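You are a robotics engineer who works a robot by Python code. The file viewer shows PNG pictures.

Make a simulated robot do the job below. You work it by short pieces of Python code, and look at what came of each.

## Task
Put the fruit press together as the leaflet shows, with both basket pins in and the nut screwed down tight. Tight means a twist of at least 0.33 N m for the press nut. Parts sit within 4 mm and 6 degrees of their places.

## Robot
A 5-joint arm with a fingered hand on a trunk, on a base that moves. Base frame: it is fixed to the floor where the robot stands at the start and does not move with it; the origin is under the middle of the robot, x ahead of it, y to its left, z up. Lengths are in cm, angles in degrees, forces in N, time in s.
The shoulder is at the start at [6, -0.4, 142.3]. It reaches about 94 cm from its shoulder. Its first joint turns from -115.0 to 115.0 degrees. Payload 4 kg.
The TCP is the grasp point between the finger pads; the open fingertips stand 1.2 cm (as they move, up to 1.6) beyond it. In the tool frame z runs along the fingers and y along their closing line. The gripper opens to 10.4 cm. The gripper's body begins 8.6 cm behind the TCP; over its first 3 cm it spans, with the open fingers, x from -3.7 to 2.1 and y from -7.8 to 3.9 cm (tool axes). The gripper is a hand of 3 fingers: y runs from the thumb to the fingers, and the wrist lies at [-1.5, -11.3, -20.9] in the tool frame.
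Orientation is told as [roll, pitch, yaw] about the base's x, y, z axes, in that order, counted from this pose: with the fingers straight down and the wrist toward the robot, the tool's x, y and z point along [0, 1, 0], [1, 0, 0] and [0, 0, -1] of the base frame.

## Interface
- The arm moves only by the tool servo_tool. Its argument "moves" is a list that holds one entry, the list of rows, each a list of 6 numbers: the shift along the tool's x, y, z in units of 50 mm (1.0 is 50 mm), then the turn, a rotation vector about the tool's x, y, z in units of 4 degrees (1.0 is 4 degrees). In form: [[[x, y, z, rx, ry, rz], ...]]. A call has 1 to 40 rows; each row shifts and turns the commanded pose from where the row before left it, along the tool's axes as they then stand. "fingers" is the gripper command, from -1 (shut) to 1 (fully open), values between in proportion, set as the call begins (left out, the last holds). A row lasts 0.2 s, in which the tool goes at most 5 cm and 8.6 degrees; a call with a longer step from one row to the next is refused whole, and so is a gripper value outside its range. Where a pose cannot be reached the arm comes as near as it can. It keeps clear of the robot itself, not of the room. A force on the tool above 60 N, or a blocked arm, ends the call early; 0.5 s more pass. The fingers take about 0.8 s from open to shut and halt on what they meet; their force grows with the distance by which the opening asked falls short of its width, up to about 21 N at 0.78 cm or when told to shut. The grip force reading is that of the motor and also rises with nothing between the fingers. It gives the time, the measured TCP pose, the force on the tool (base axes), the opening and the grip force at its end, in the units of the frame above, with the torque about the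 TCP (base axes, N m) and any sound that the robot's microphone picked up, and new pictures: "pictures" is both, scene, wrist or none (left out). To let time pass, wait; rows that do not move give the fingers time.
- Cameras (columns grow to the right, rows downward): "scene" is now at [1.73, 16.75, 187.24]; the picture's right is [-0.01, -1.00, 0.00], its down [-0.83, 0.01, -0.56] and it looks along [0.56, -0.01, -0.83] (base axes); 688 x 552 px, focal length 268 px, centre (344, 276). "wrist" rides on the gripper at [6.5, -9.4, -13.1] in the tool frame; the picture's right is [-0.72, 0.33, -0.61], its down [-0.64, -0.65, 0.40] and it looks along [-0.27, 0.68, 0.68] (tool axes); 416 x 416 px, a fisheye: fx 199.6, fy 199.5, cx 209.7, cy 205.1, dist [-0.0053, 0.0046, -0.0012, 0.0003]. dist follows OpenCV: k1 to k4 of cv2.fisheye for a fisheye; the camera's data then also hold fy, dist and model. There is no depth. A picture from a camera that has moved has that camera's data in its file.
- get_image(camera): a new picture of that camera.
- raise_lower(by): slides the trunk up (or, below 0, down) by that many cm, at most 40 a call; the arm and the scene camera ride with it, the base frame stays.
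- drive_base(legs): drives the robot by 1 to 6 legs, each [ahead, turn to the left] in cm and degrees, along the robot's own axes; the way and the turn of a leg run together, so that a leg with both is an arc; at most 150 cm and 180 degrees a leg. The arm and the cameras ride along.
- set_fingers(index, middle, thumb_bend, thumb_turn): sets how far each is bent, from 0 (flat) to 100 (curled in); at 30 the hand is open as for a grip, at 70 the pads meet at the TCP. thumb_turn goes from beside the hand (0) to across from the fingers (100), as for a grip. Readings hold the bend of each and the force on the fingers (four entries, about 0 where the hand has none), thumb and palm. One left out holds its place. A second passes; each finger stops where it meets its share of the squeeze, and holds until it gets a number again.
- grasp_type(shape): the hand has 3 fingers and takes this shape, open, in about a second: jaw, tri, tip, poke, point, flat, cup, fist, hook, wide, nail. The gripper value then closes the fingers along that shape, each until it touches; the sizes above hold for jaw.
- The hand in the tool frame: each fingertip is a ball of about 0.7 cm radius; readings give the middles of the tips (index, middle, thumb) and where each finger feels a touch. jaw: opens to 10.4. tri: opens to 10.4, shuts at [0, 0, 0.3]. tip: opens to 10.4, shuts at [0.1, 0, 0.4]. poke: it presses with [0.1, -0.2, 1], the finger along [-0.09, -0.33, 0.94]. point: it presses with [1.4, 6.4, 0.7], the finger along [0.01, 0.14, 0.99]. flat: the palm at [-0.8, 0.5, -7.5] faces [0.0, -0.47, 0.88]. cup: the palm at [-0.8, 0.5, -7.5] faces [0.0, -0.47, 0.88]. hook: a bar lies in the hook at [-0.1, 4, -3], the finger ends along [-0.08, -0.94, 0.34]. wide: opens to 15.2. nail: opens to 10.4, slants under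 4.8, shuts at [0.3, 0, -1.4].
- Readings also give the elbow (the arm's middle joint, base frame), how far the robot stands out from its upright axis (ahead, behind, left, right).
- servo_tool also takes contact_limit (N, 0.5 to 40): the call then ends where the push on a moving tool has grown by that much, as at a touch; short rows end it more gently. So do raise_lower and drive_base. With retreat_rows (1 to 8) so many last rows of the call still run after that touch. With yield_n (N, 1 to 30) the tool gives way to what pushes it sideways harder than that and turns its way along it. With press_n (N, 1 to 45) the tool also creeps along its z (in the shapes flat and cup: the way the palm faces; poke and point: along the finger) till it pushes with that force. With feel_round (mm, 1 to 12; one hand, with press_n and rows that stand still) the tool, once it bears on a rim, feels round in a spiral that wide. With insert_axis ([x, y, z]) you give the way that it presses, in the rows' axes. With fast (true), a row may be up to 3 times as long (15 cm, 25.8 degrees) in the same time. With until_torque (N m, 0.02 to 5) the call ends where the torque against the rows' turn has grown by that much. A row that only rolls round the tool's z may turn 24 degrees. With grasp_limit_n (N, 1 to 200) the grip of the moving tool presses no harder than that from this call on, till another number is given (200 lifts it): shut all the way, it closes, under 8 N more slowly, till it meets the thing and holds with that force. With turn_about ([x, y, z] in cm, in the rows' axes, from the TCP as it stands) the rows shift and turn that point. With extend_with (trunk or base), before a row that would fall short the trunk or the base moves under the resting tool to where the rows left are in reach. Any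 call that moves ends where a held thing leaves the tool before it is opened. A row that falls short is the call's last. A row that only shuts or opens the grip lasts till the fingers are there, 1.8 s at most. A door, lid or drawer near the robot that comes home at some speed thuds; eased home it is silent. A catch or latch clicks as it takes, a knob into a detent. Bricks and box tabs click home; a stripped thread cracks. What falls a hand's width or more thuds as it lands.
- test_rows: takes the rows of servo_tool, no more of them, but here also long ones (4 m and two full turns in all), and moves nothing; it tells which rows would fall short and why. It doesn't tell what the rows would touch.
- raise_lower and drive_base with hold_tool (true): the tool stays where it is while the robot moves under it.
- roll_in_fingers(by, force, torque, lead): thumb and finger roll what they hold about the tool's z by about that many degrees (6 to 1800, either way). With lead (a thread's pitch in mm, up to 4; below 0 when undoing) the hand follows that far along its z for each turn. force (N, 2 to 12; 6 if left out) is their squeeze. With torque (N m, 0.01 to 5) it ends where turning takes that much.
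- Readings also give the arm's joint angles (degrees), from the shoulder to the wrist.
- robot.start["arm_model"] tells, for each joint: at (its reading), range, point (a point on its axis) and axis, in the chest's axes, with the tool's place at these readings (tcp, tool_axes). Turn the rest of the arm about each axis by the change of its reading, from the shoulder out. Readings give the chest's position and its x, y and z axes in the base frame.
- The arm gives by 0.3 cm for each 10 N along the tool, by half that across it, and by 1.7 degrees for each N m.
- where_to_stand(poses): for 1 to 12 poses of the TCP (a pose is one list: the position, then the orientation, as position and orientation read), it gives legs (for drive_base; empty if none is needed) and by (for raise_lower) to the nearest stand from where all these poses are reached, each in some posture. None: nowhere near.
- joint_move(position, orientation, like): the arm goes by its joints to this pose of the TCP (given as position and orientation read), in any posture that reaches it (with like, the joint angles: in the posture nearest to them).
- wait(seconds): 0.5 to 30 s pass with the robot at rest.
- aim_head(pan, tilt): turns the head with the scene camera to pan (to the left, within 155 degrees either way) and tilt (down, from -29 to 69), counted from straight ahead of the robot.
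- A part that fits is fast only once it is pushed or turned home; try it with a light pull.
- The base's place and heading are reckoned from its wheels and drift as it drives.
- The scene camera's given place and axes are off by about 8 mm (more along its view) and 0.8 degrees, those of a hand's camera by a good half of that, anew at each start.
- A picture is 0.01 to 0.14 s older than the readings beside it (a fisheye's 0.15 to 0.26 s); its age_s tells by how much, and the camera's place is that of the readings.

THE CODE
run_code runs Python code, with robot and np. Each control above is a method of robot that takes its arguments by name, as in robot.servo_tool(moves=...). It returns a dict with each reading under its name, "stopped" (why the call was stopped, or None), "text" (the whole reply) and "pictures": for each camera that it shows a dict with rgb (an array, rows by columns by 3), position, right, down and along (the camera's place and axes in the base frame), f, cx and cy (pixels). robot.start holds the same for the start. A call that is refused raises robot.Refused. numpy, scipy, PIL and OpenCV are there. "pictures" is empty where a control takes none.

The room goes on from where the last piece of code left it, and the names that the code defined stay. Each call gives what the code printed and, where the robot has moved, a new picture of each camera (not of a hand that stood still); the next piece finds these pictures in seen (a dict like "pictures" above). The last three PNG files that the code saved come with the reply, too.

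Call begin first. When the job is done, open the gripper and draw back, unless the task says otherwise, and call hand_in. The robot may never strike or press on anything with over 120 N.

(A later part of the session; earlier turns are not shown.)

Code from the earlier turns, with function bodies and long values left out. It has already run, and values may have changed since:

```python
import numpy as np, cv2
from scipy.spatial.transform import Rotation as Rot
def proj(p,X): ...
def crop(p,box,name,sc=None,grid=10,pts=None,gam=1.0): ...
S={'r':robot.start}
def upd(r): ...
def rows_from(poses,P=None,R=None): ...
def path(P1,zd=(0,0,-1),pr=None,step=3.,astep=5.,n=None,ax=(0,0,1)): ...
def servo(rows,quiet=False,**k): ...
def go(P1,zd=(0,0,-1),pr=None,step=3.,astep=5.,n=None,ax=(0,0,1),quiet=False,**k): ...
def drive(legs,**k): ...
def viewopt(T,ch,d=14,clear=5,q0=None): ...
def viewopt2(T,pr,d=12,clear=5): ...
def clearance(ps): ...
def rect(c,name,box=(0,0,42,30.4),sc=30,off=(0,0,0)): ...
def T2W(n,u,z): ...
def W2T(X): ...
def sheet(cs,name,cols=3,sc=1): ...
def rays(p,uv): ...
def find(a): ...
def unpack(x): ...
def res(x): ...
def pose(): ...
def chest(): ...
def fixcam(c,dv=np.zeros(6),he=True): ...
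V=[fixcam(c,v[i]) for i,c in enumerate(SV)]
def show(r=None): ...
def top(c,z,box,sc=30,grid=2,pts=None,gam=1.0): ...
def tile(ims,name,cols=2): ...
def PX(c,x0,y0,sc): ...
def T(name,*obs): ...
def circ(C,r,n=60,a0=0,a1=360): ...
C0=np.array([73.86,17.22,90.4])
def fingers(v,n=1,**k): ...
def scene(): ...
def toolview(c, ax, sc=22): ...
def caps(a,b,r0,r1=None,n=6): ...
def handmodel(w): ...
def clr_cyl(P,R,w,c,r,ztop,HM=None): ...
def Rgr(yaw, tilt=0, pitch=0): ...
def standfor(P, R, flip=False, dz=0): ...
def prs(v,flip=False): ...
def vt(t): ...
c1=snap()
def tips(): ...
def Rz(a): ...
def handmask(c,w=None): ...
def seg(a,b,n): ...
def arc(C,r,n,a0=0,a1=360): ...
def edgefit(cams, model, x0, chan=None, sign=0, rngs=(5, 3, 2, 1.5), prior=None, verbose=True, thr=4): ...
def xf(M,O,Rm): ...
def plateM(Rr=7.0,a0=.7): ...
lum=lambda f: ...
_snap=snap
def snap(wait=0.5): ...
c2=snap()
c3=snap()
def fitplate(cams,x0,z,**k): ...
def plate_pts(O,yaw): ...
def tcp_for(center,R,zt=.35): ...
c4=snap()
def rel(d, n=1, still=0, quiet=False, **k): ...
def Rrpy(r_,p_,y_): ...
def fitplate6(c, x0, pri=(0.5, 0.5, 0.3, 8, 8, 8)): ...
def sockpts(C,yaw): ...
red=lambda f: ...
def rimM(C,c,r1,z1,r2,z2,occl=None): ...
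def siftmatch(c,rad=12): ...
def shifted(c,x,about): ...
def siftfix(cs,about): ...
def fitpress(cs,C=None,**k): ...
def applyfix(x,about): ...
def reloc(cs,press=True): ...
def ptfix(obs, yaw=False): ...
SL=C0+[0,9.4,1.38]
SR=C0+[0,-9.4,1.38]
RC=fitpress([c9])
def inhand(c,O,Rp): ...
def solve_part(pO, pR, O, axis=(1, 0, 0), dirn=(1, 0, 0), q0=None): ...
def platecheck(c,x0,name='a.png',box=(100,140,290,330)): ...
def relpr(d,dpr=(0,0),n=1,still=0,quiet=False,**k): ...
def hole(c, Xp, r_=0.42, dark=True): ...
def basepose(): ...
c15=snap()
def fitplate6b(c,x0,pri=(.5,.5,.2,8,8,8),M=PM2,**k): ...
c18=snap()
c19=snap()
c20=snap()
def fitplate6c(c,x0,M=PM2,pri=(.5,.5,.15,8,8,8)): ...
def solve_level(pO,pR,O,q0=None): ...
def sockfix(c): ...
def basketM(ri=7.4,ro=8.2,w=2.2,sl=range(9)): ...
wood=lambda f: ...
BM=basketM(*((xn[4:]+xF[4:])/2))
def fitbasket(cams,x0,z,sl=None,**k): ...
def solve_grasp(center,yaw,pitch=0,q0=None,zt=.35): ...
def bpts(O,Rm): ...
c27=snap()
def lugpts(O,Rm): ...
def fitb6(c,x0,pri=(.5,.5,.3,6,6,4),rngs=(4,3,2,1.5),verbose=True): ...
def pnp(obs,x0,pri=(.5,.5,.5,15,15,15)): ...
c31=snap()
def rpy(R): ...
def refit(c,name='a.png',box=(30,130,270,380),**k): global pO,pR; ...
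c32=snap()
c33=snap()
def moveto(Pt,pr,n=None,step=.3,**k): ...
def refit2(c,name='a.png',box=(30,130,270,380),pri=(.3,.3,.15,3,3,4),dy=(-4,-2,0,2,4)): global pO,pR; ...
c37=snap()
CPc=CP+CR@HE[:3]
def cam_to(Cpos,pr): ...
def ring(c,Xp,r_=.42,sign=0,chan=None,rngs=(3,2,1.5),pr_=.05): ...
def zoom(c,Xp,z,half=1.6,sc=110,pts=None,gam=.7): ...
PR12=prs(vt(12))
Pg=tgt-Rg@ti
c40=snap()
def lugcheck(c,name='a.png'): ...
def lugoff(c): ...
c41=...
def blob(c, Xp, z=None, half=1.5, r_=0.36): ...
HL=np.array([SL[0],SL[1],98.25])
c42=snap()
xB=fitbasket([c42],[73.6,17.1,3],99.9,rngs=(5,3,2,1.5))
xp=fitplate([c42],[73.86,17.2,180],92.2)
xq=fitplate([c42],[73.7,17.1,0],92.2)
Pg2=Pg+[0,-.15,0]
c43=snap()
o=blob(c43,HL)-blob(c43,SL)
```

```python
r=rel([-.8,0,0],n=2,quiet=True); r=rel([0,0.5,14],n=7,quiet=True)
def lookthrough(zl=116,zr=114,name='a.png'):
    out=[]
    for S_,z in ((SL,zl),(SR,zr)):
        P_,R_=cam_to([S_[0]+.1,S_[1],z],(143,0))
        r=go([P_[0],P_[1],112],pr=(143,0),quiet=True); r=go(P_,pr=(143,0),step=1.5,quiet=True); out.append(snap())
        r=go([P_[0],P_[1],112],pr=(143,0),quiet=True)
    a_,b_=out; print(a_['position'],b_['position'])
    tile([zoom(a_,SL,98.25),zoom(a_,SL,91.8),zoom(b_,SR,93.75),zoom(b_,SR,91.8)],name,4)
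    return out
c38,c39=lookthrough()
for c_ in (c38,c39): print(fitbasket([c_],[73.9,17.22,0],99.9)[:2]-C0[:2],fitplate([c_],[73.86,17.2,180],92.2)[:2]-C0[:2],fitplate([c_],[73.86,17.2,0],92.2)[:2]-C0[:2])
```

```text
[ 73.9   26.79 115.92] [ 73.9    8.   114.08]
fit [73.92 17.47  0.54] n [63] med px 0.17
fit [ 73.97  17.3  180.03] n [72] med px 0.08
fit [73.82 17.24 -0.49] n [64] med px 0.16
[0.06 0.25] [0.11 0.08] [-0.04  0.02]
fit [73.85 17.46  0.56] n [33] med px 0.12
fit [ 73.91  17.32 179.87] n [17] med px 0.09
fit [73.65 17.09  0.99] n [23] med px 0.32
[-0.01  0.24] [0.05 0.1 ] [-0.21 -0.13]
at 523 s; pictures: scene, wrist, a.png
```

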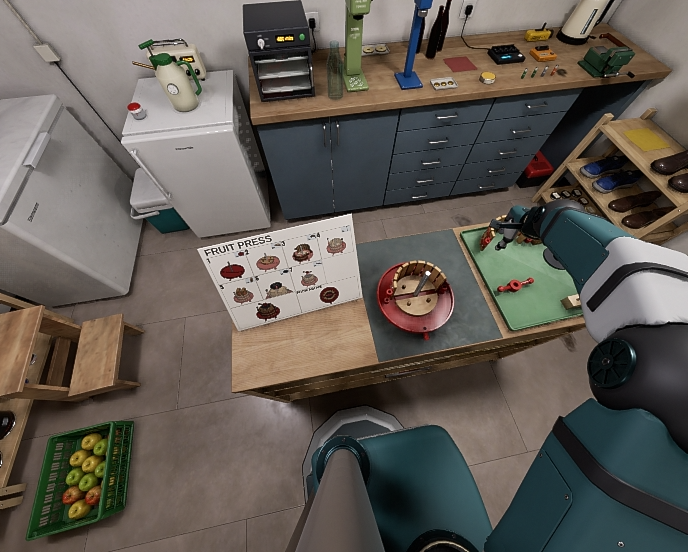

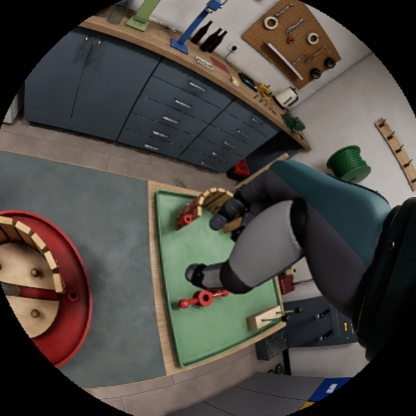

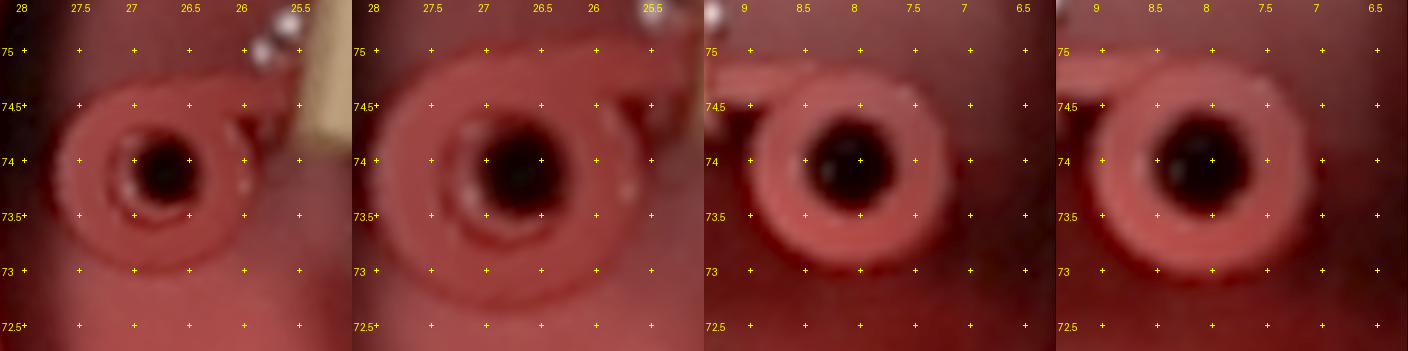

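```python
xN=np.array([88.15,-22.38,1.19])
Rg=Rgr(xN[2],10,4); ctr=np.array([xN[0],xN[1],94.75])+Rz(xN[2])@[7.6,0,0]; Pg=tcp_for(ctr,Rg)
xs,e=standfor(Pg,Rg); print(xs,e); PRB=(xs[1]+xs[2]+xs[3],xs[4])
r=go([78,8,113],pr=PRB,quiet=True)
upd(robot.grasp_type(shape='tri')); r=fingers(-.4)
r=drive([[float(xs[5]),0]]); print(basepose())
r=go(Pg+[-5,-8,12],pr=PRB,quiet=True); c25=snap(); c25,=reloc([c25],press=False); xN=fitbasket([c25],xN,95.77)
ctr=np.array([xN[0],xN[1],94.75])+Rz(xN[2])@[7.6,0,0]
Pg,PRB,Rg=solve_grasp(ctr,xN[2],4)
print('block',clr_cyl(Pg,Rg,3,[94,-36],2.6,96.4))
r=go(Pg+[0,0,9],pr=PRB,quiet=True); r=go(Pg+[0,0,3.2],pr=PRB,step=1.2,quiet=True); c26=snap()
x=edgefit([c26],lambda x,c:xf(BM,x[:3],Rz(x[3])),[*xN[:2],95.8,xN[2]],chan=wood,sign=-1,rngs=(3,2,1.5,1.5)); print(tips())
crop(c26,(40,140,280,380),'a.png',pts=proj(c26,np.vstack([tips(),bpts(x[:3],Rz(x[3]))])),gam=.7)
```

```text
[-76.69  86.99  23.    35.68 -17.95  39.8 ] 0.0
t 530.5 P [ 77.97 -31.87 112.94] o [-10.2   4.  -11. ] F [-0.7 -0.3  0.3] M [-0.03  0.02  0.  ] w 3.06 gf 0.1 ff [0.1, 0.0, 0.0, 0.1, 0.1, 0.1] q [-64.5  37.5  87.9  20.3 -18.1] stop None
base [19.02, 6.9, -71.9] out [36.3, 28.6, 64.8, 32.6]
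[ 19.29   1.73 -90.2 ]
sift [ 0.07 -0.29 -0.37] n [328] near 24 med 0.31
fix [ 0.07 -0.29 -0.37]
fit [ 88.15 -22.43   1.14] n [87] med px 0.14
q [-76.94  85.42  26.23  34.04 -18.26] P [ 95.77 -22.22  95.09] o [-10.19   4.     1.13] res 0.001
block (np.float64(10.19), [-0.9, 2.2, 0.4])
fit [ 88.07 -22.53  95.89   1.31] n [70] med px 0.13
[[ 98.13 -21.34  97.47]
 [ 98.2  -23.2   97.9 ]
 [ 93.57 -22.22  98.13]]
at 536 s; pictures: scene, wrist, a.png
```

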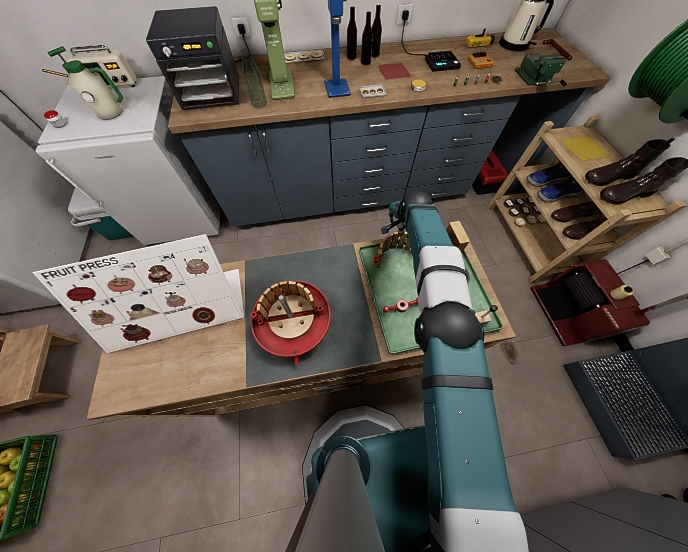

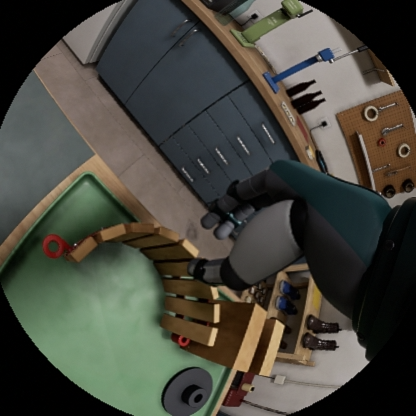

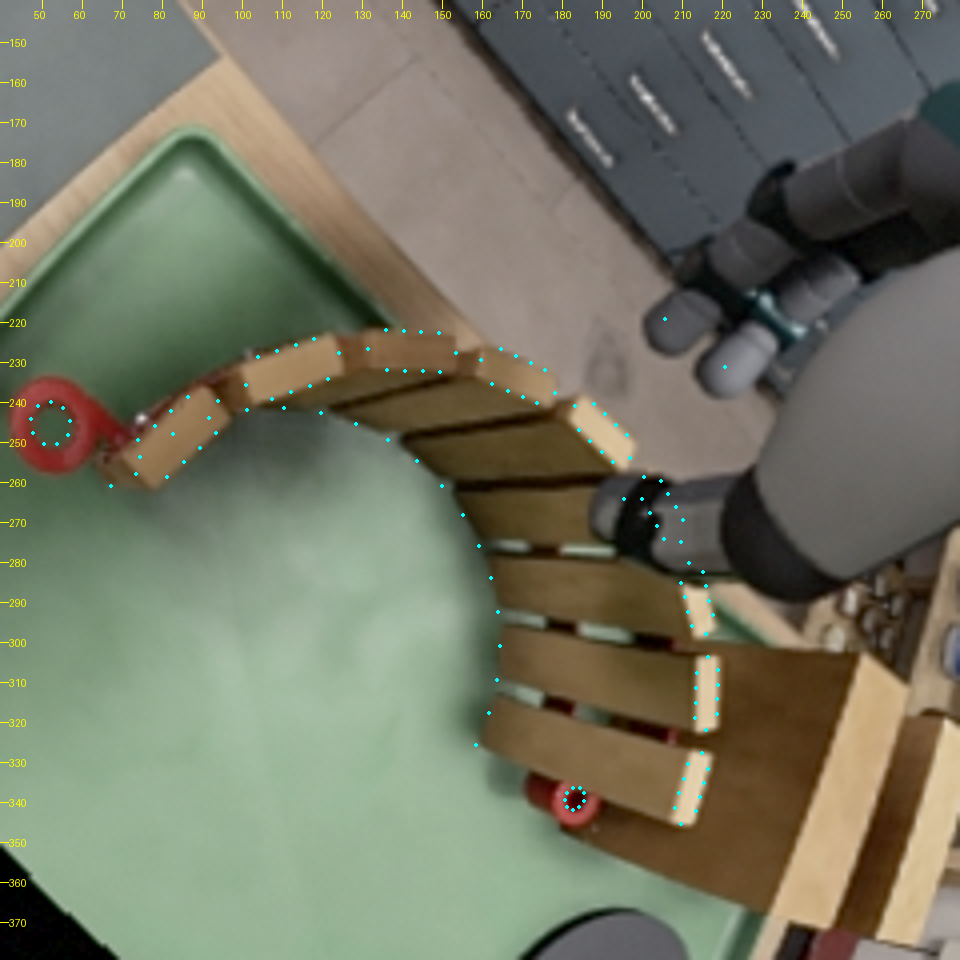

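```python
allc=V+[c1,c2,c3,c4,c15,c18,c19,c20,c25,c26,c27,c31,c32,c33,c37,c38,c39,c40,c41,c43]
allc=[c for c in allc if np.linalg.norm(c['R'].T@(c['position']-c['P'])-CPc)<.6]
CPs_=np.array([c['R'].T@(c['position']-c['P']) for c in allc]); CPc=CPs_.mean(0); print(len(allc),CPc,CPs_.std(0))
CRc=Rot.from_matrix(np.array([c['R'].T@np.array([c['right'],c['down'],c['along']]).T for c in allc])).mean().as_matrix()
def own(c):
    c['R']=np.array([c['right'],c['down'],c['along']]).T@CRc.T; c['P']=c['position']-c['R']@CPc; return c
def snap(wait=0.5):
    c=own(_snap(wait)); c['w']=S['r']['grip_width']; c['tips']=c['P']+np.array(S['r']['fingertips'])@c['R'].T; return c
own(c26)
ctr=x[:3]+Rz(x[3])@[7.6,0,-1.05]; d=ctr-(c26['P']+c26['R']@[0,0,.33]); print(d)
assert np.abs(d[:2]).max()<.5
r=rel(d,n=8,contact_limit=2.5)
r=fingers(-1,n=8); show(); print(r['fingertips'])
c27=snap(); Rm=Rz(x[3]); pO,pR=inhand(c27,x[:3],Rm); O,Rm=refit2(c27,name=None)
r=rel([0,0.3,2],n=5,still=5); c28=snap(1); O,Rm=refit2(c28,box=(30,140,270,380),pri=(.3,.3,.2,4,5,4))
```

```text
38 [  6.65  -9.36 -12.99] [0.07 0.08 0.07]
[-0.12  0.04 -3.17]
t 538.5 P [ 95.64 -22.14  95.21] o [-10.3   3.8   1.1] F [ 0.4 -0.6 -0.1] M [-0.02 -0.03  0.01] w 3.06 gf 0.0 ff [0.0, 0.0, 0.0, 0.0, 0.0, 0.0] q [-76.9  84.5  28.2  32.8 -18.4] stop None
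t 541.8 P [ 95.63 -22.16  95.22] o [-10.3   3.7   1. ] F [ 1.2  0.4 -0.1] M [ 0.05 -0.1  -0.01] w 0.27 gf 21.1 ff [10.3, 8.4, 0.0, 0.1, 18.9, 0.0] q [-76.9  84.1  28.9  32.4 -18.3] stop None
   | mean force: [0.14, -0.15, 0.23]
   | touch: [[0.79, 0.35, 0.53], [-0.75, 0.1, 0.37], [-0.06, -0.56, 0.11]]
[[0.84, 0.64, 0.39], [-0.8, 0.63, 0.31], [0.03, -1.08, 0.33]]
centre [ 13.97 -39.74   5.39] rpy [-0.23 -0.58  1.56] lugs [[13.73, -30.33, 3.68], [14.29, -49.18, -0.72]] bottom [ 14.07 -39.78  -4.01] apex [ 21.57 -39.54   5.47]
t 544.3 P [ 95.55 -21.9   97.12] o [-10.2   3.7   1.2] F [-0.3 -0.8 -2.6] M [ 0.03 -0.09 -0.01] w 0.25 gf 21.1 ff [10.4, 8.5, 0.0, 0.1, 18.8, 0.1] q [-77.1  80.4  33.   31.9 -18.2] stop None
   | mean force: [0.1, 0.09, -2.56]
   | touch: [[0.81, 0.33, 0.51], [-0.85, 0.13, 0.41], [-0.06, -0.53, 0.19]]
centre [ 13.93 -39.42   6.93] rpy [-2.1  -2.77  1.51] lugs [[13.78, -30.07, 4.91], [14.46, -49.05, 1.13]] bottom [ 14.39 -39.75  -2.46] apex [ 21.51 -39.22   7.29]
at 545 s; pictures: scene, wrist, a.png
```

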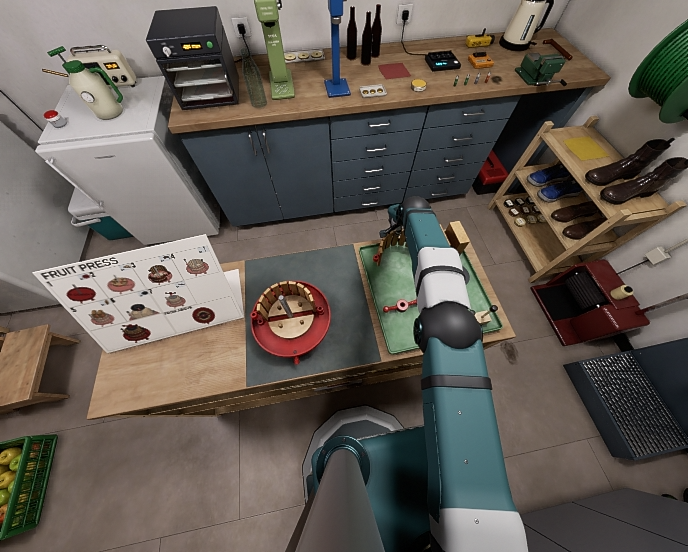

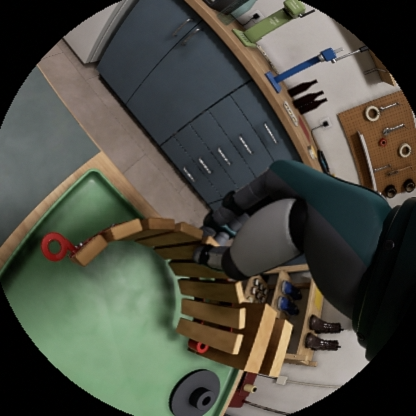

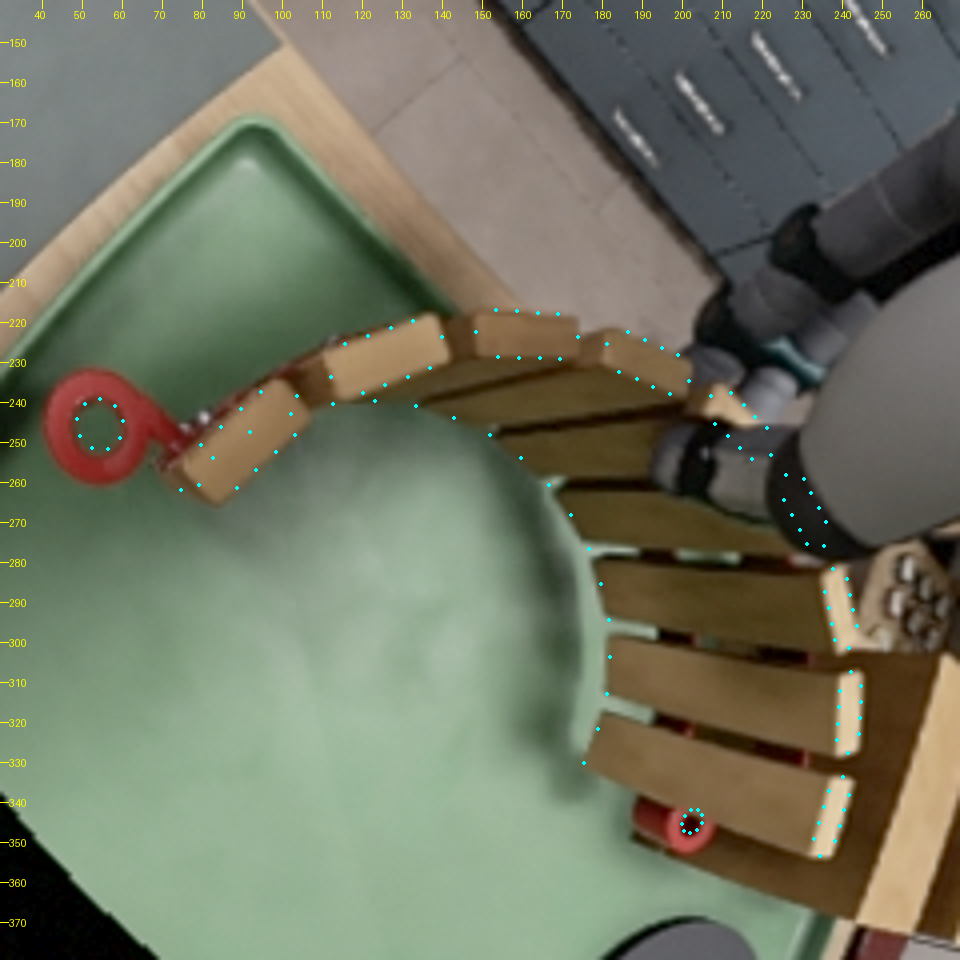

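```python
vdown=pR@[0,0,-1]; prN=prs(vdown); prF=prs(vdown,True); print(prN,prF)
r=go([93,-19,101],pr=prN,step=.8,astep=1.5,quiet=True)
r=go([72,-15.5,101.5],pr=prN,step=1.5,quiet=True)
ps=path([70,-15.5,101.5],pr=prF,astep=6.2); print(len(ps),robot.test_rows(moves=[rows_from(ps)[:40]])['text'])
Bp=bpts([0,0,0],np.eye(3))@pR.T+pO
W_=np.vstack([P+Bp@R.T for P,R in ps]); print(W_.min(0),W_.max(0))
assert len(ps)<=40
r=servo(rows_from(ps)); print(r['fingertips'])
c29=snap(); O,Rm=refit2(c29,box=(30,140,270,380),pri=(.3,.3,.2,5,5,4))
```

```text
[148.57 -15.79] [211.43 164.21]
40 every row is in reach
fingertips at the last pose, as now bent (base frame): [[72.4, 5.8, 100.8], [71.8, 7.4, 101.1], [73.8, 7.1, 101.3]]
[ 58.63 -25.05  92.5 ] [ 83.    -1.67 107.18]
t 559.1 P [ 70.14 -15.5  101.47] o [  -8.3    6.7 -179.3] F [ 0.8 -0.5 -3. ] M [-0.02  0.08 -0.02] w 0.15 gf 21.2 ff [9.8, 9.8, 0.2, 0.0, 19.7, 0.1] q [-78.4  57.6  70.2  83.5 164.1] stop None
   | touch: [[0.92, 0.22, 0.49], [-0.86, 0.34, 0.46], [0.04, -0.58, 0.22]]
[[0.95, 0.63, 0.51], [-0.83, 0.77, 0.36], [-0.01, -1.1, 0.32]]
centre [  3.79 -32.01  12.08] rpy [   1.87    1.18 -174.97] lugs [[4.64, -41.44, 10.72], [3.11, -22.82, 5.62]] bottom [  4.01 -32.3    2.68] apex [ -3.78 -32.68  11.92]
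at 560 s; pictures: scene, wrist, a.png
```

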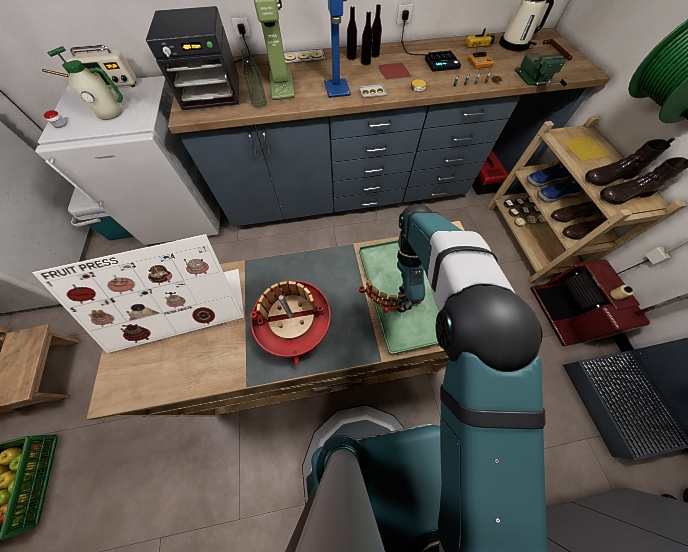

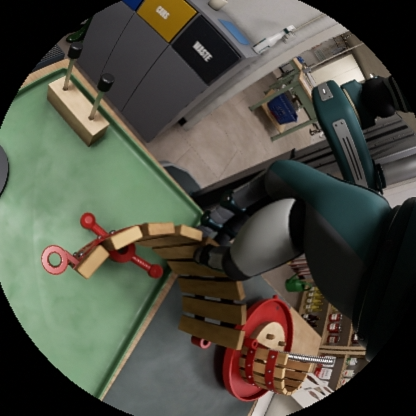

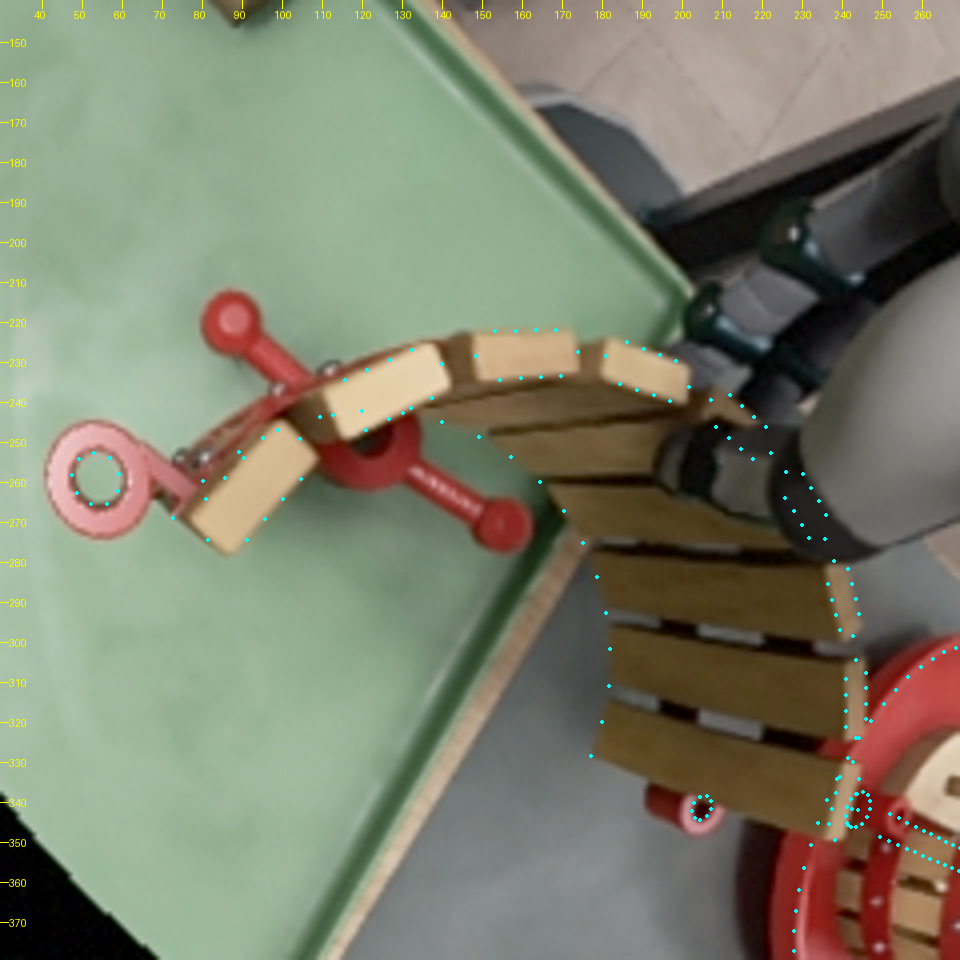

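```python
Rt=Rz(180)@pR.T; Pt=C0+[0,0,9.5]-Rt@pO
xs,e=standfor(Pt,Rt,True); print(xs,e,Pt); prl=(xs[1]+xs[2]+xs[3],xs[4])
print([clr_cyl(Pt+[dn,0,0],Rt,2.7,C0,.7,106.55) for dn in (0,-1.5,-3)])
r=go([61.3,-18.5,105],pr=prl,step=1,astep=1.5,quiet=True)
r=drive([[float(xs[5]),0]]); print(basepose())
Pt,pr,Rt=solve_level(pO,pR,C0+[-3.5,0,14.5])
r=go(Pt,pr=pr,step=.8,quiet=True)
c31=snap(); O,Rm=refit2(c31,box=(30,130,270,400)); print(fitplate([c31],[73.86,17.2,180],92.2)[:2]-C0[:2],fitbasket([c31],[73.86,17.3,.5],99.9)[:2]-C0[:2])
```

```text
[-71.15  57.11  76.19  79.55 161.22 -37.97] 0.0 [66.01 17.12 99.14]
[(np.float64(3.41), [0.0, -2.9, -5.0]), (np.float64(4.54), [-1.5, -7.3, -11.4]), (np.float64(5.39), [-1.5, -7.3, -11.4])]
t 564.5 P [ 61.55  19.04 105.1 ] o [-10.    5.4 176.9] F [ 0.7 -0.4 -2.6] M [0.03 0.05 0.01] w 0.2 gf 20.9 ff [12.2, 7.8, 0.1, 0.0, 20.0, 0.0] q [-72.   43.5  91.7  77.6 161.3] stop None
   | touch: [[1.02, 0.19, 0.45], [-0.99, 0.3, 0.36], [0.02, -0.68, 0.22]]
base [7.34, 42.64, -71.2] out [31.4, 28.6, 57.4, 32.6]
[ 19.63  39.38 -89.86]
q [-70.04  46.55  87.37  78.92 161.29] P [ 62.51  17.23 104.14] part rpy [  0.     0.   179.21] res 0.0
centre [-3.41  0.51 14.31] rpy [   0.2    -0.95 -178.48] lugs [[-3.19, -8.91, 12.67], [-3.76, 9.9, 8.12]] bottom [-3.57  0.48  4.91] apex [-11.01   0.31  14.43]
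fit [ 73.95  17.43 180.39] n [61] med px 0.11
fit [73.99 17.62  0.42] n [35] med px 0.24
[0.09 0.21] [0.13 0.4 ]
at 566 s; pictures: scene, wrist, a.png
```

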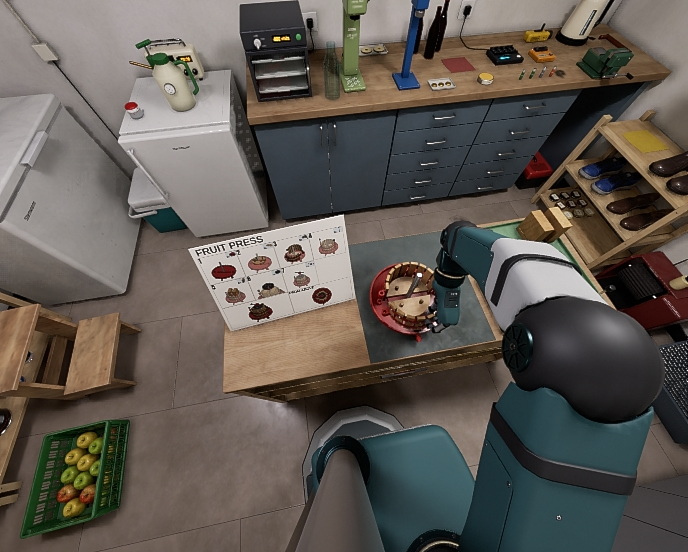

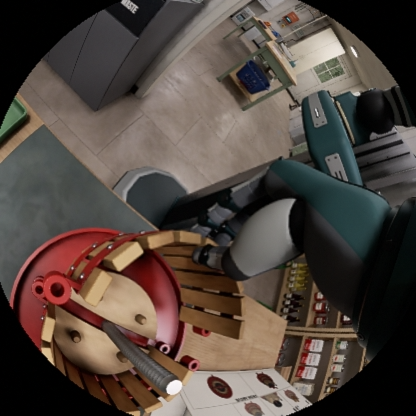

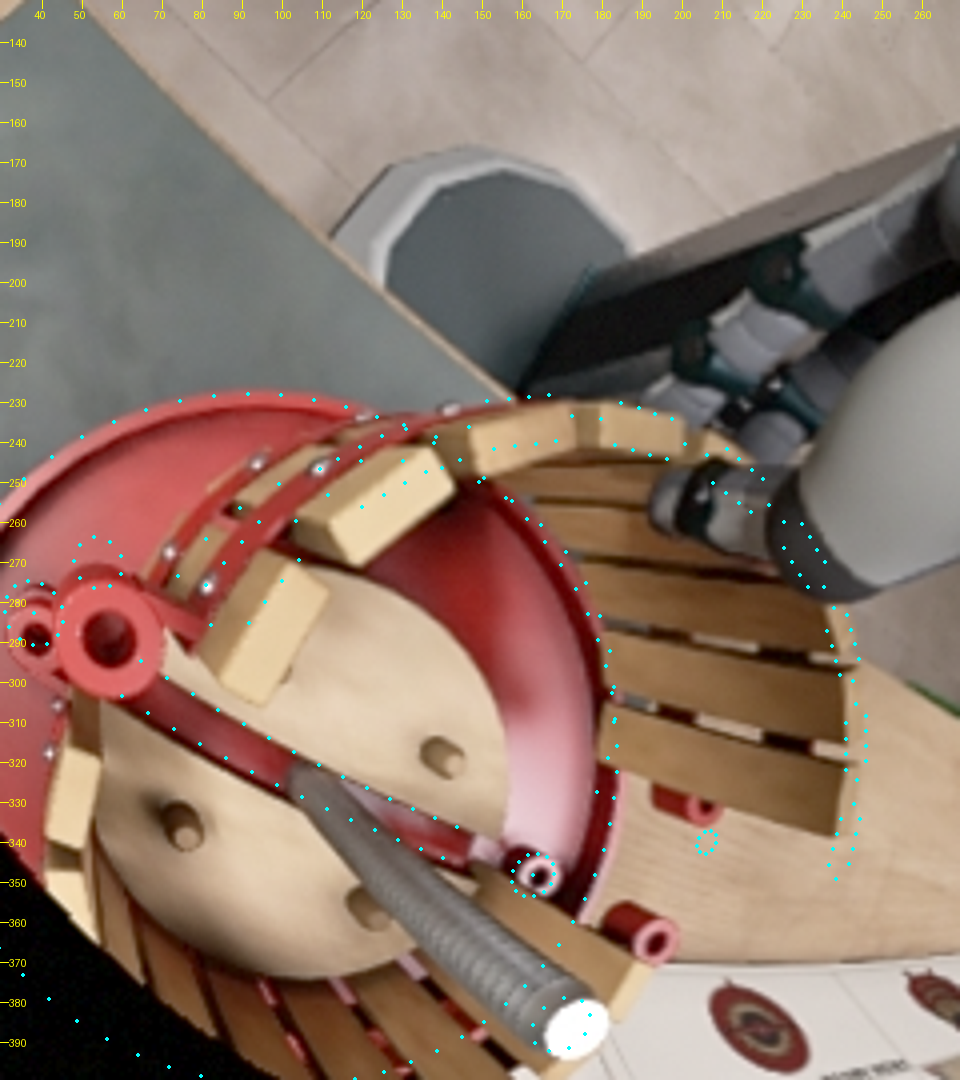

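```python
a=PX(c31,30,130,4); print(S['r']['fingertips'],S['r']['finger forces'])
x6=pnp([(a(110,640),[0,9.42,-1.67]),(a(265,708),Rz(80)@[7.2,1.02,0]),(a(330,590),Rz(80)@[7.2,-1.02,0]),(a(523,440),Rz(40)@[7.6,0,0]),(a(640,425),Rz(20)@[7.6,0,0]),(a(703,808),[0,-9.42,-6.15]),(a(597,768),Rz(-80)@[7.2,-1.02,-9.4]),(a(833,836),Rz(-80)@[7.2,-1.02,0])],np.array([*(c31['P']+[0,0,.6]),0,0,188]),pri=(.4,.4,.2,6,6,10))
Rm=Rrpy(*x6[3:]); pO,pR=inhand(c31,x6[:3]-Rm@[7.6,0,0],Rm)
O,Rm=refit2(c31,box=(30,130,270,400),dy=(0,))
c32=snap(2); O,Rm=refit2(c32,name='b.png',box=(30,130,270,400))
```

```text
[[1.28, 0.34, 0.26], [-1.03, 0.78, 0.43], [-0.01, -1.18, 0.31]] [11.6, 8.9, 0.0, 0.0, 20.1, 0.0]
pnp [ 62.62  17.3  104.63   4.52   0.59 188.21] 1.4
centre [-3.65  1.14 14.33] rpy [   4.73   -1.01 -171.96] lugs [[-2.34, -8.29, 13.44], [-5.02, 9.92, 7.43]] bottom [-3.71  0.35  4.96] apex [-11.18   0.08  14.46]
centre [-3.44  0.69 14.58] rpy [   7.41   -2.89 -173.33] lugs [[-2.35, -8.81, 14.13], [-4.8, 9.14, 7.27]] bottom [-3.77 -0.57  5.27] apex [-10.98  -0.19  14.96]
at 568 s; pictures: scene, wrist, a.png, b.png
```

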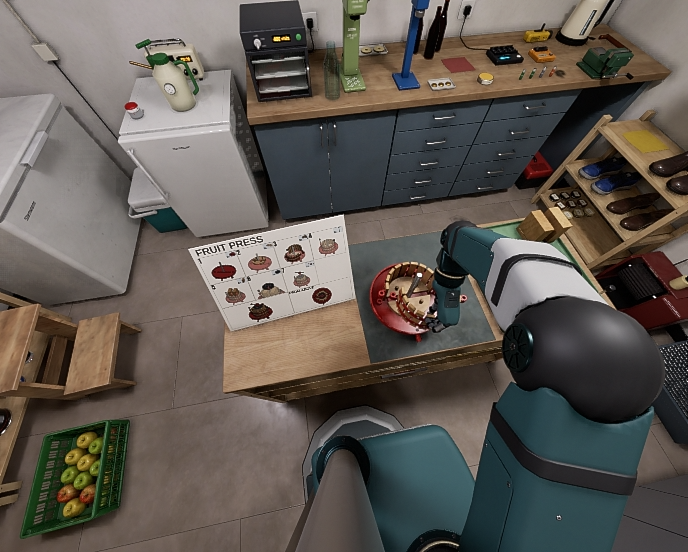

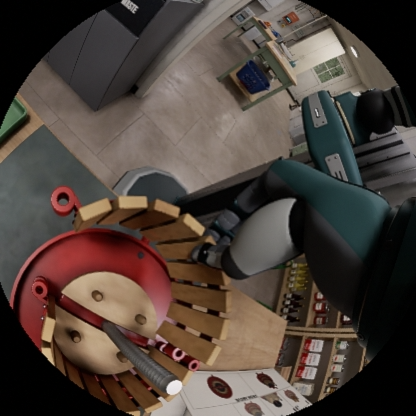

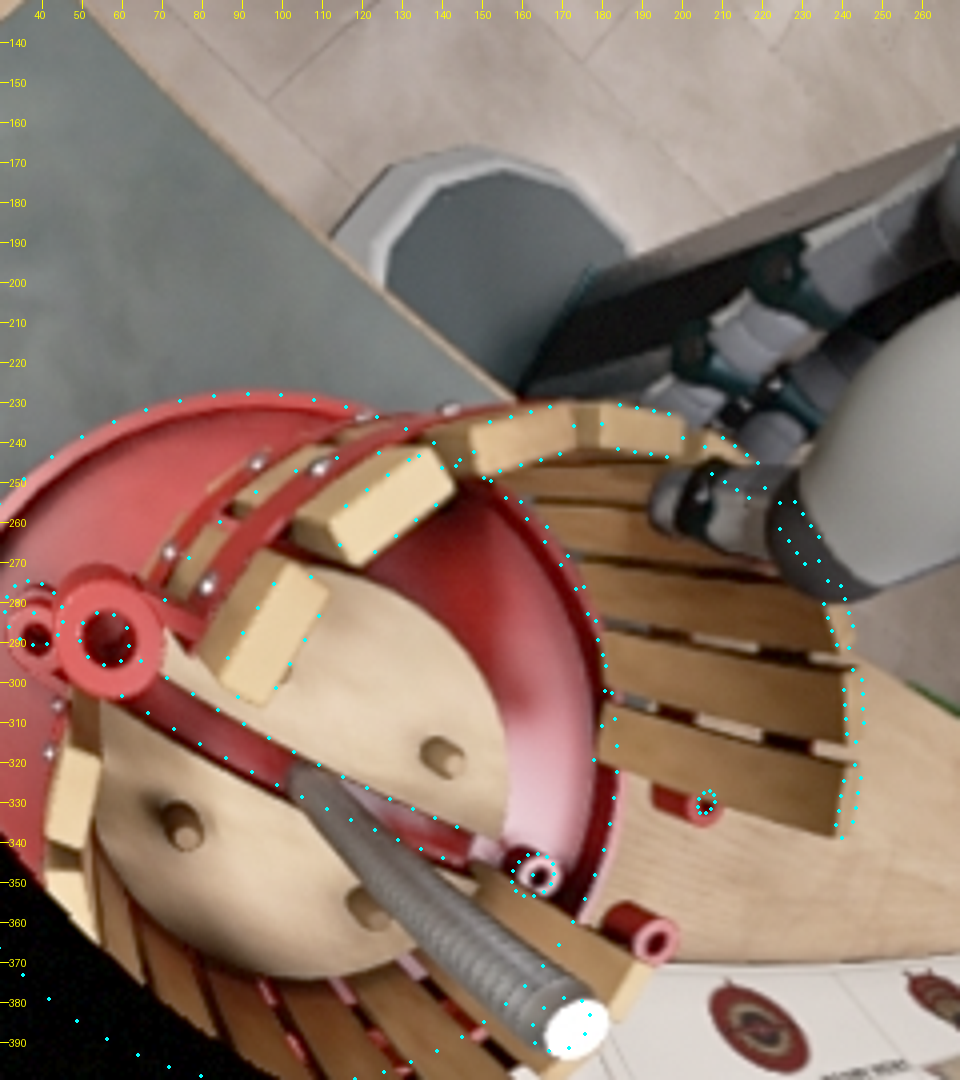

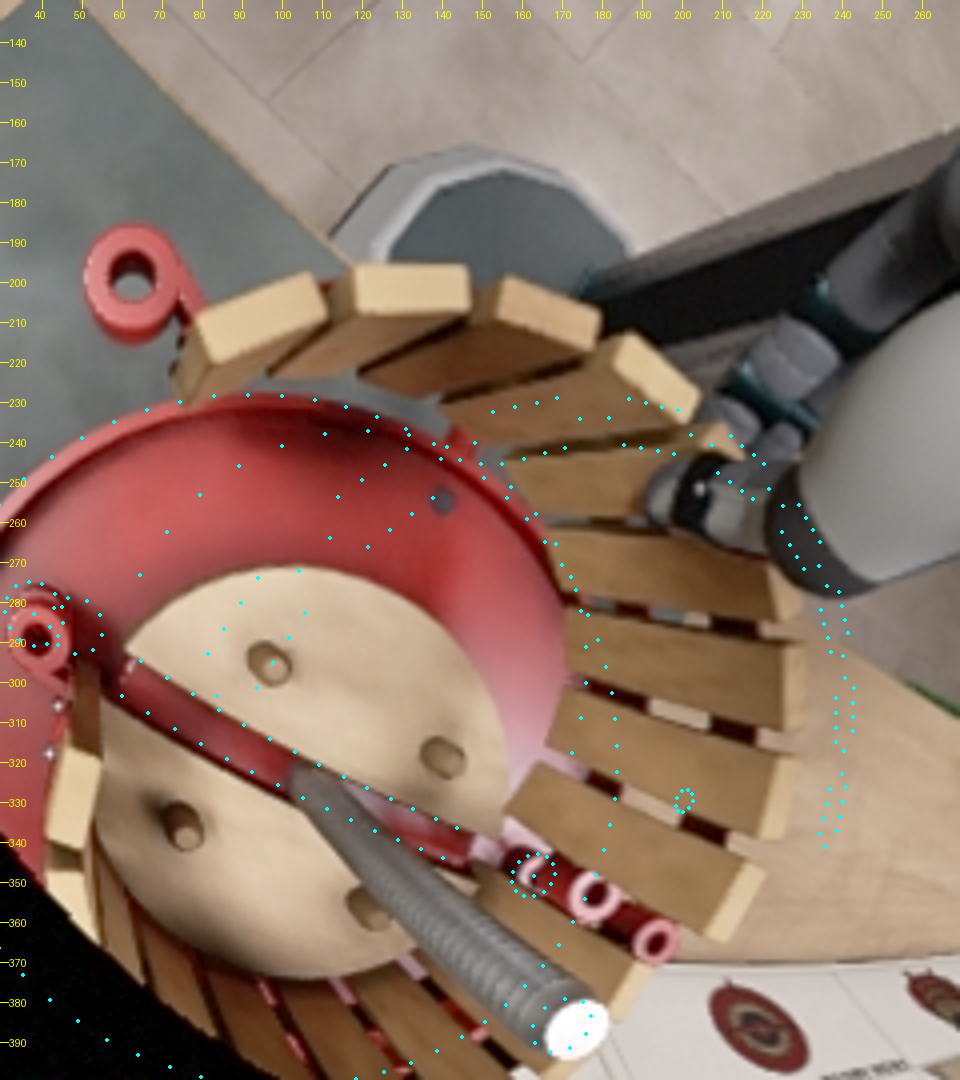

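```python
print(S['r']['text'])
a=PX(c32,30,130,4)
x6=pnp([(a(132,273),[0,9.42,-1.67]),(a(215,366),Rz(80)@[7.2,1.02,0]),(a(329,316),Rz(80)@[7.2,-1.02,0]),(a(412,289),Rz(60)@[7.6,0,0]),(a(549,314),Rz(40)@[7.6,0,0]),(a(655,378),Rz(20)@[7.6,0,0]),(a(594,897),[0,-9.42,-6.15]),(a(502,815),Rz(-80)@[7.2,-1.02,-9.4]),(a(734,902),Rz(-80)@[7.6,0,0])],np.array([*(c31['P']+[0,0,.6]),0,0,160]),pri=(.4,.4,.3,10,10,20))
Rm=Rrpy(*x6[3:]); O=x6[:3]-Rm@[7.6,0,0]; print(O-C0,lugpts(O,Rm)-C0)
cs=own(fixcam(seen['wrist'])); print(np.abs(cs['rgb'].astype(float)-c32['rgb']).mean())
crop(cs,(150,170,290,310),'a.png',gam=.6)
crop(fixcam(seen['scene'],he=False),(360,240,490,350),'b.png',gam=.8)
```

```text
time: 568.1
position: [54.99, 35.36, 104.06]
orientation: [-10.1, 5.7, -166.1]
contact_force: [-0.3, 0.6, -1.9]
mean force: [-0.16, -0.04, -2.19]
moment: [0.01, 0.02, 0.02]
grip_width: 0.24
grasp_force: 21.1
shape: tri
bend: [69.0, 71.0, 67.0, 100.0]
finger forces: [16.7, 6.6, 0.0, 0.0, 19.8, 0.1]
fingertips: [[0.16, 0.78, 0.35], [-0.93, 0.48, 0.35], [0.17, -1.19, 0.29]]
touch: [[0.26, 0.4, 0.37], [-0.59, 0.28, 0.25], [0.1, -0.7, 0.26]]
joint angles: [-70.1, 46.4, 0.0, 87.8, 0.0, 78.4, 161.1]
elbow: [36.18, 36.25, 147.96]
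trunk travel left (down, up): [-78.6, 20.4]
robot x, y, heading: [7.34, 42.63, -71.2]
stands out: [33.5, 28.6, 58.2, 32.6]
chest position: [7.44, 42.4, 127.27]
chest axes: [[0.3206, -0.9472, -0.0001], [0.9472, 0.3206, -0.0004], [0.0004, 0.0001, 1.0]]
head pan, tilt: [79.9, 62.0]
pnp [ 62.65  17.35 104.7   -1.07  -2.29 160.19] 0.8
[-4.07 -2.44 14.  ] [[ -7.32 -11.25  12.15]
 [ -1.06   6.61   8.03]]
7.901995115261341
at 568 s; pictures: a.png, b.png
```

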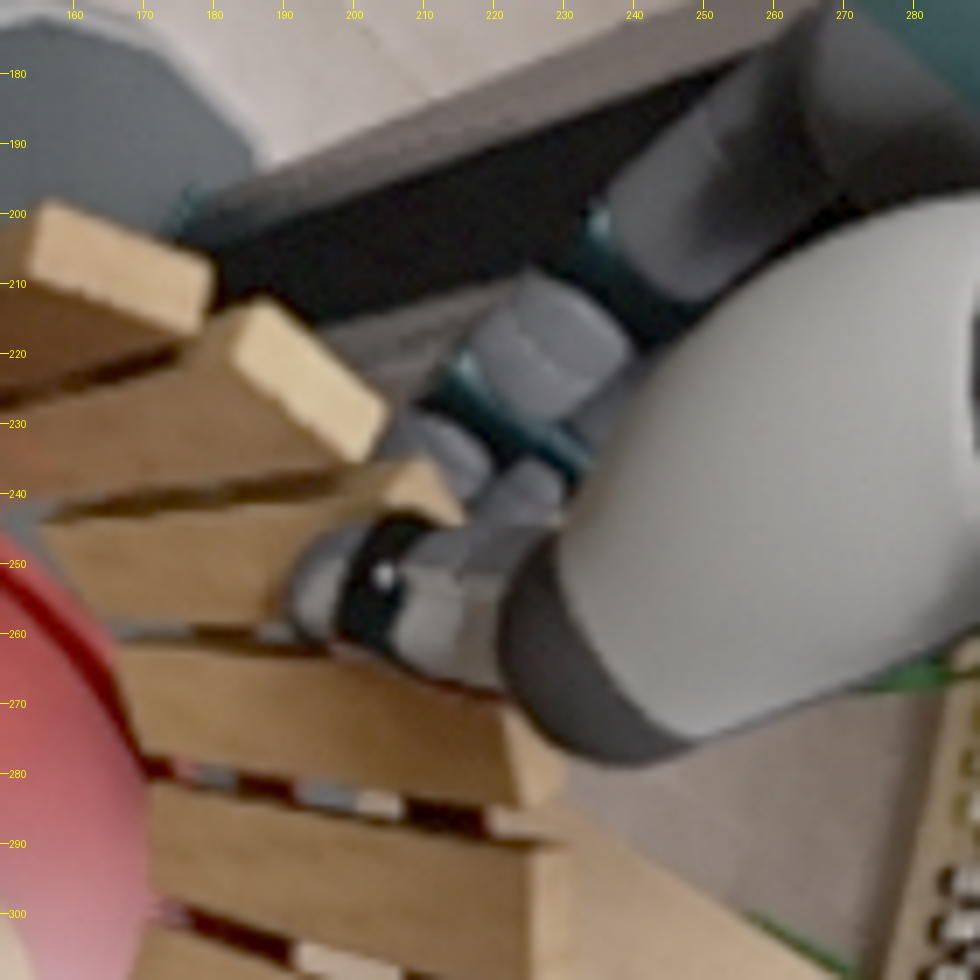

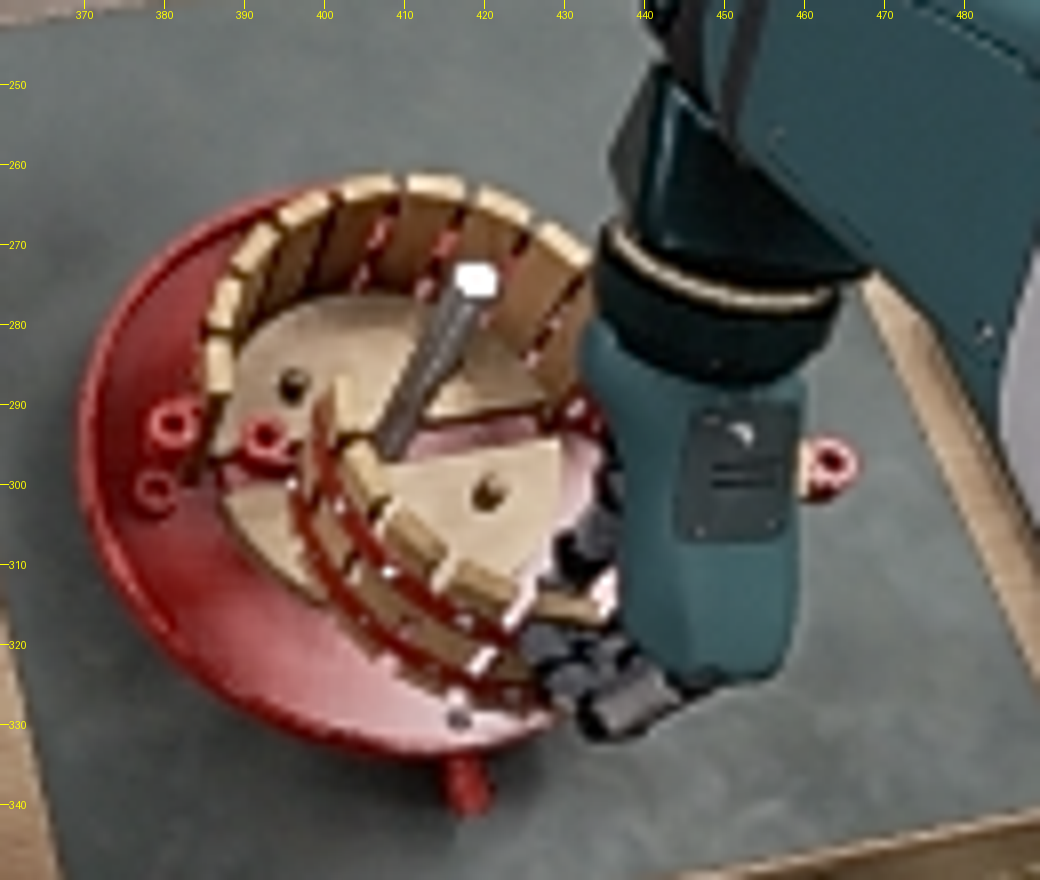

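```python
pO,pR=inhand(c32,O,Rm)
Rt=Rz(180)@pR.T; Pt=C0+[-1,0,9.5]-Rt@pO
xs,e=standfor(Pt,Rt,True); print(xs,e,Pt); prl=(xs[1]+xs[2]+xs[3],xs[4])
r=rel([-1.5,0,1],n=3,quiet=True)
r=rel([0,8,0],n=8,quiet=True)
r=drive([[float(xs[5]),0]]); print(basepose())
c33=snap(0); print(S['r']['fingertips'])
O,Rm=refit2(c33,box=(30,130,270,400),dy=(-12,-9,-6,-3,0,3,6,9,12))
```

```text
[-91.84  49.66  90.4   70.19 163.3   17.13] 0.0 [65.01 17.04 99.33]
t 574.0 P [ 61.3    8.84 104.93] o [  -9.9    5.4 -175.1] F [-0.1  0.3 -2.9] M [-0.03  0.09  0.  ] w 0.01 gf 21.0 ff [16.5, 8.9, 0.1, 0.0, 16.7, 0.0] q [-79.9  41.   96.6  75.2 161.6] stop None
   | touch: [[0.77, 0.53, 0.51], [-0.94, 0.32, 0.47], [-0.22, -0.4, 0.23]]
base [12.71, 26.54, -71.0] out [28.6, 28.6, 56.9, 32.6]
[ 19.56  22.41 -89.66]
[[1.03, 0.57, 0.37], [-0.98, 0.64, 0.44], [-0.27, -1.02, 0.18]]
centre [-5.05 -8.39 15.03] rpy [ -1.8   -0.63 176.19] lugs [[-5.7, -17.73, 13.06], [-4.48, 1.2, 9.18]] bottom [-5.14 -8.09  5.63] apex [-12.64  -7.89  15.11]
at 574 s; pictures: scene, wrist, a.png
```

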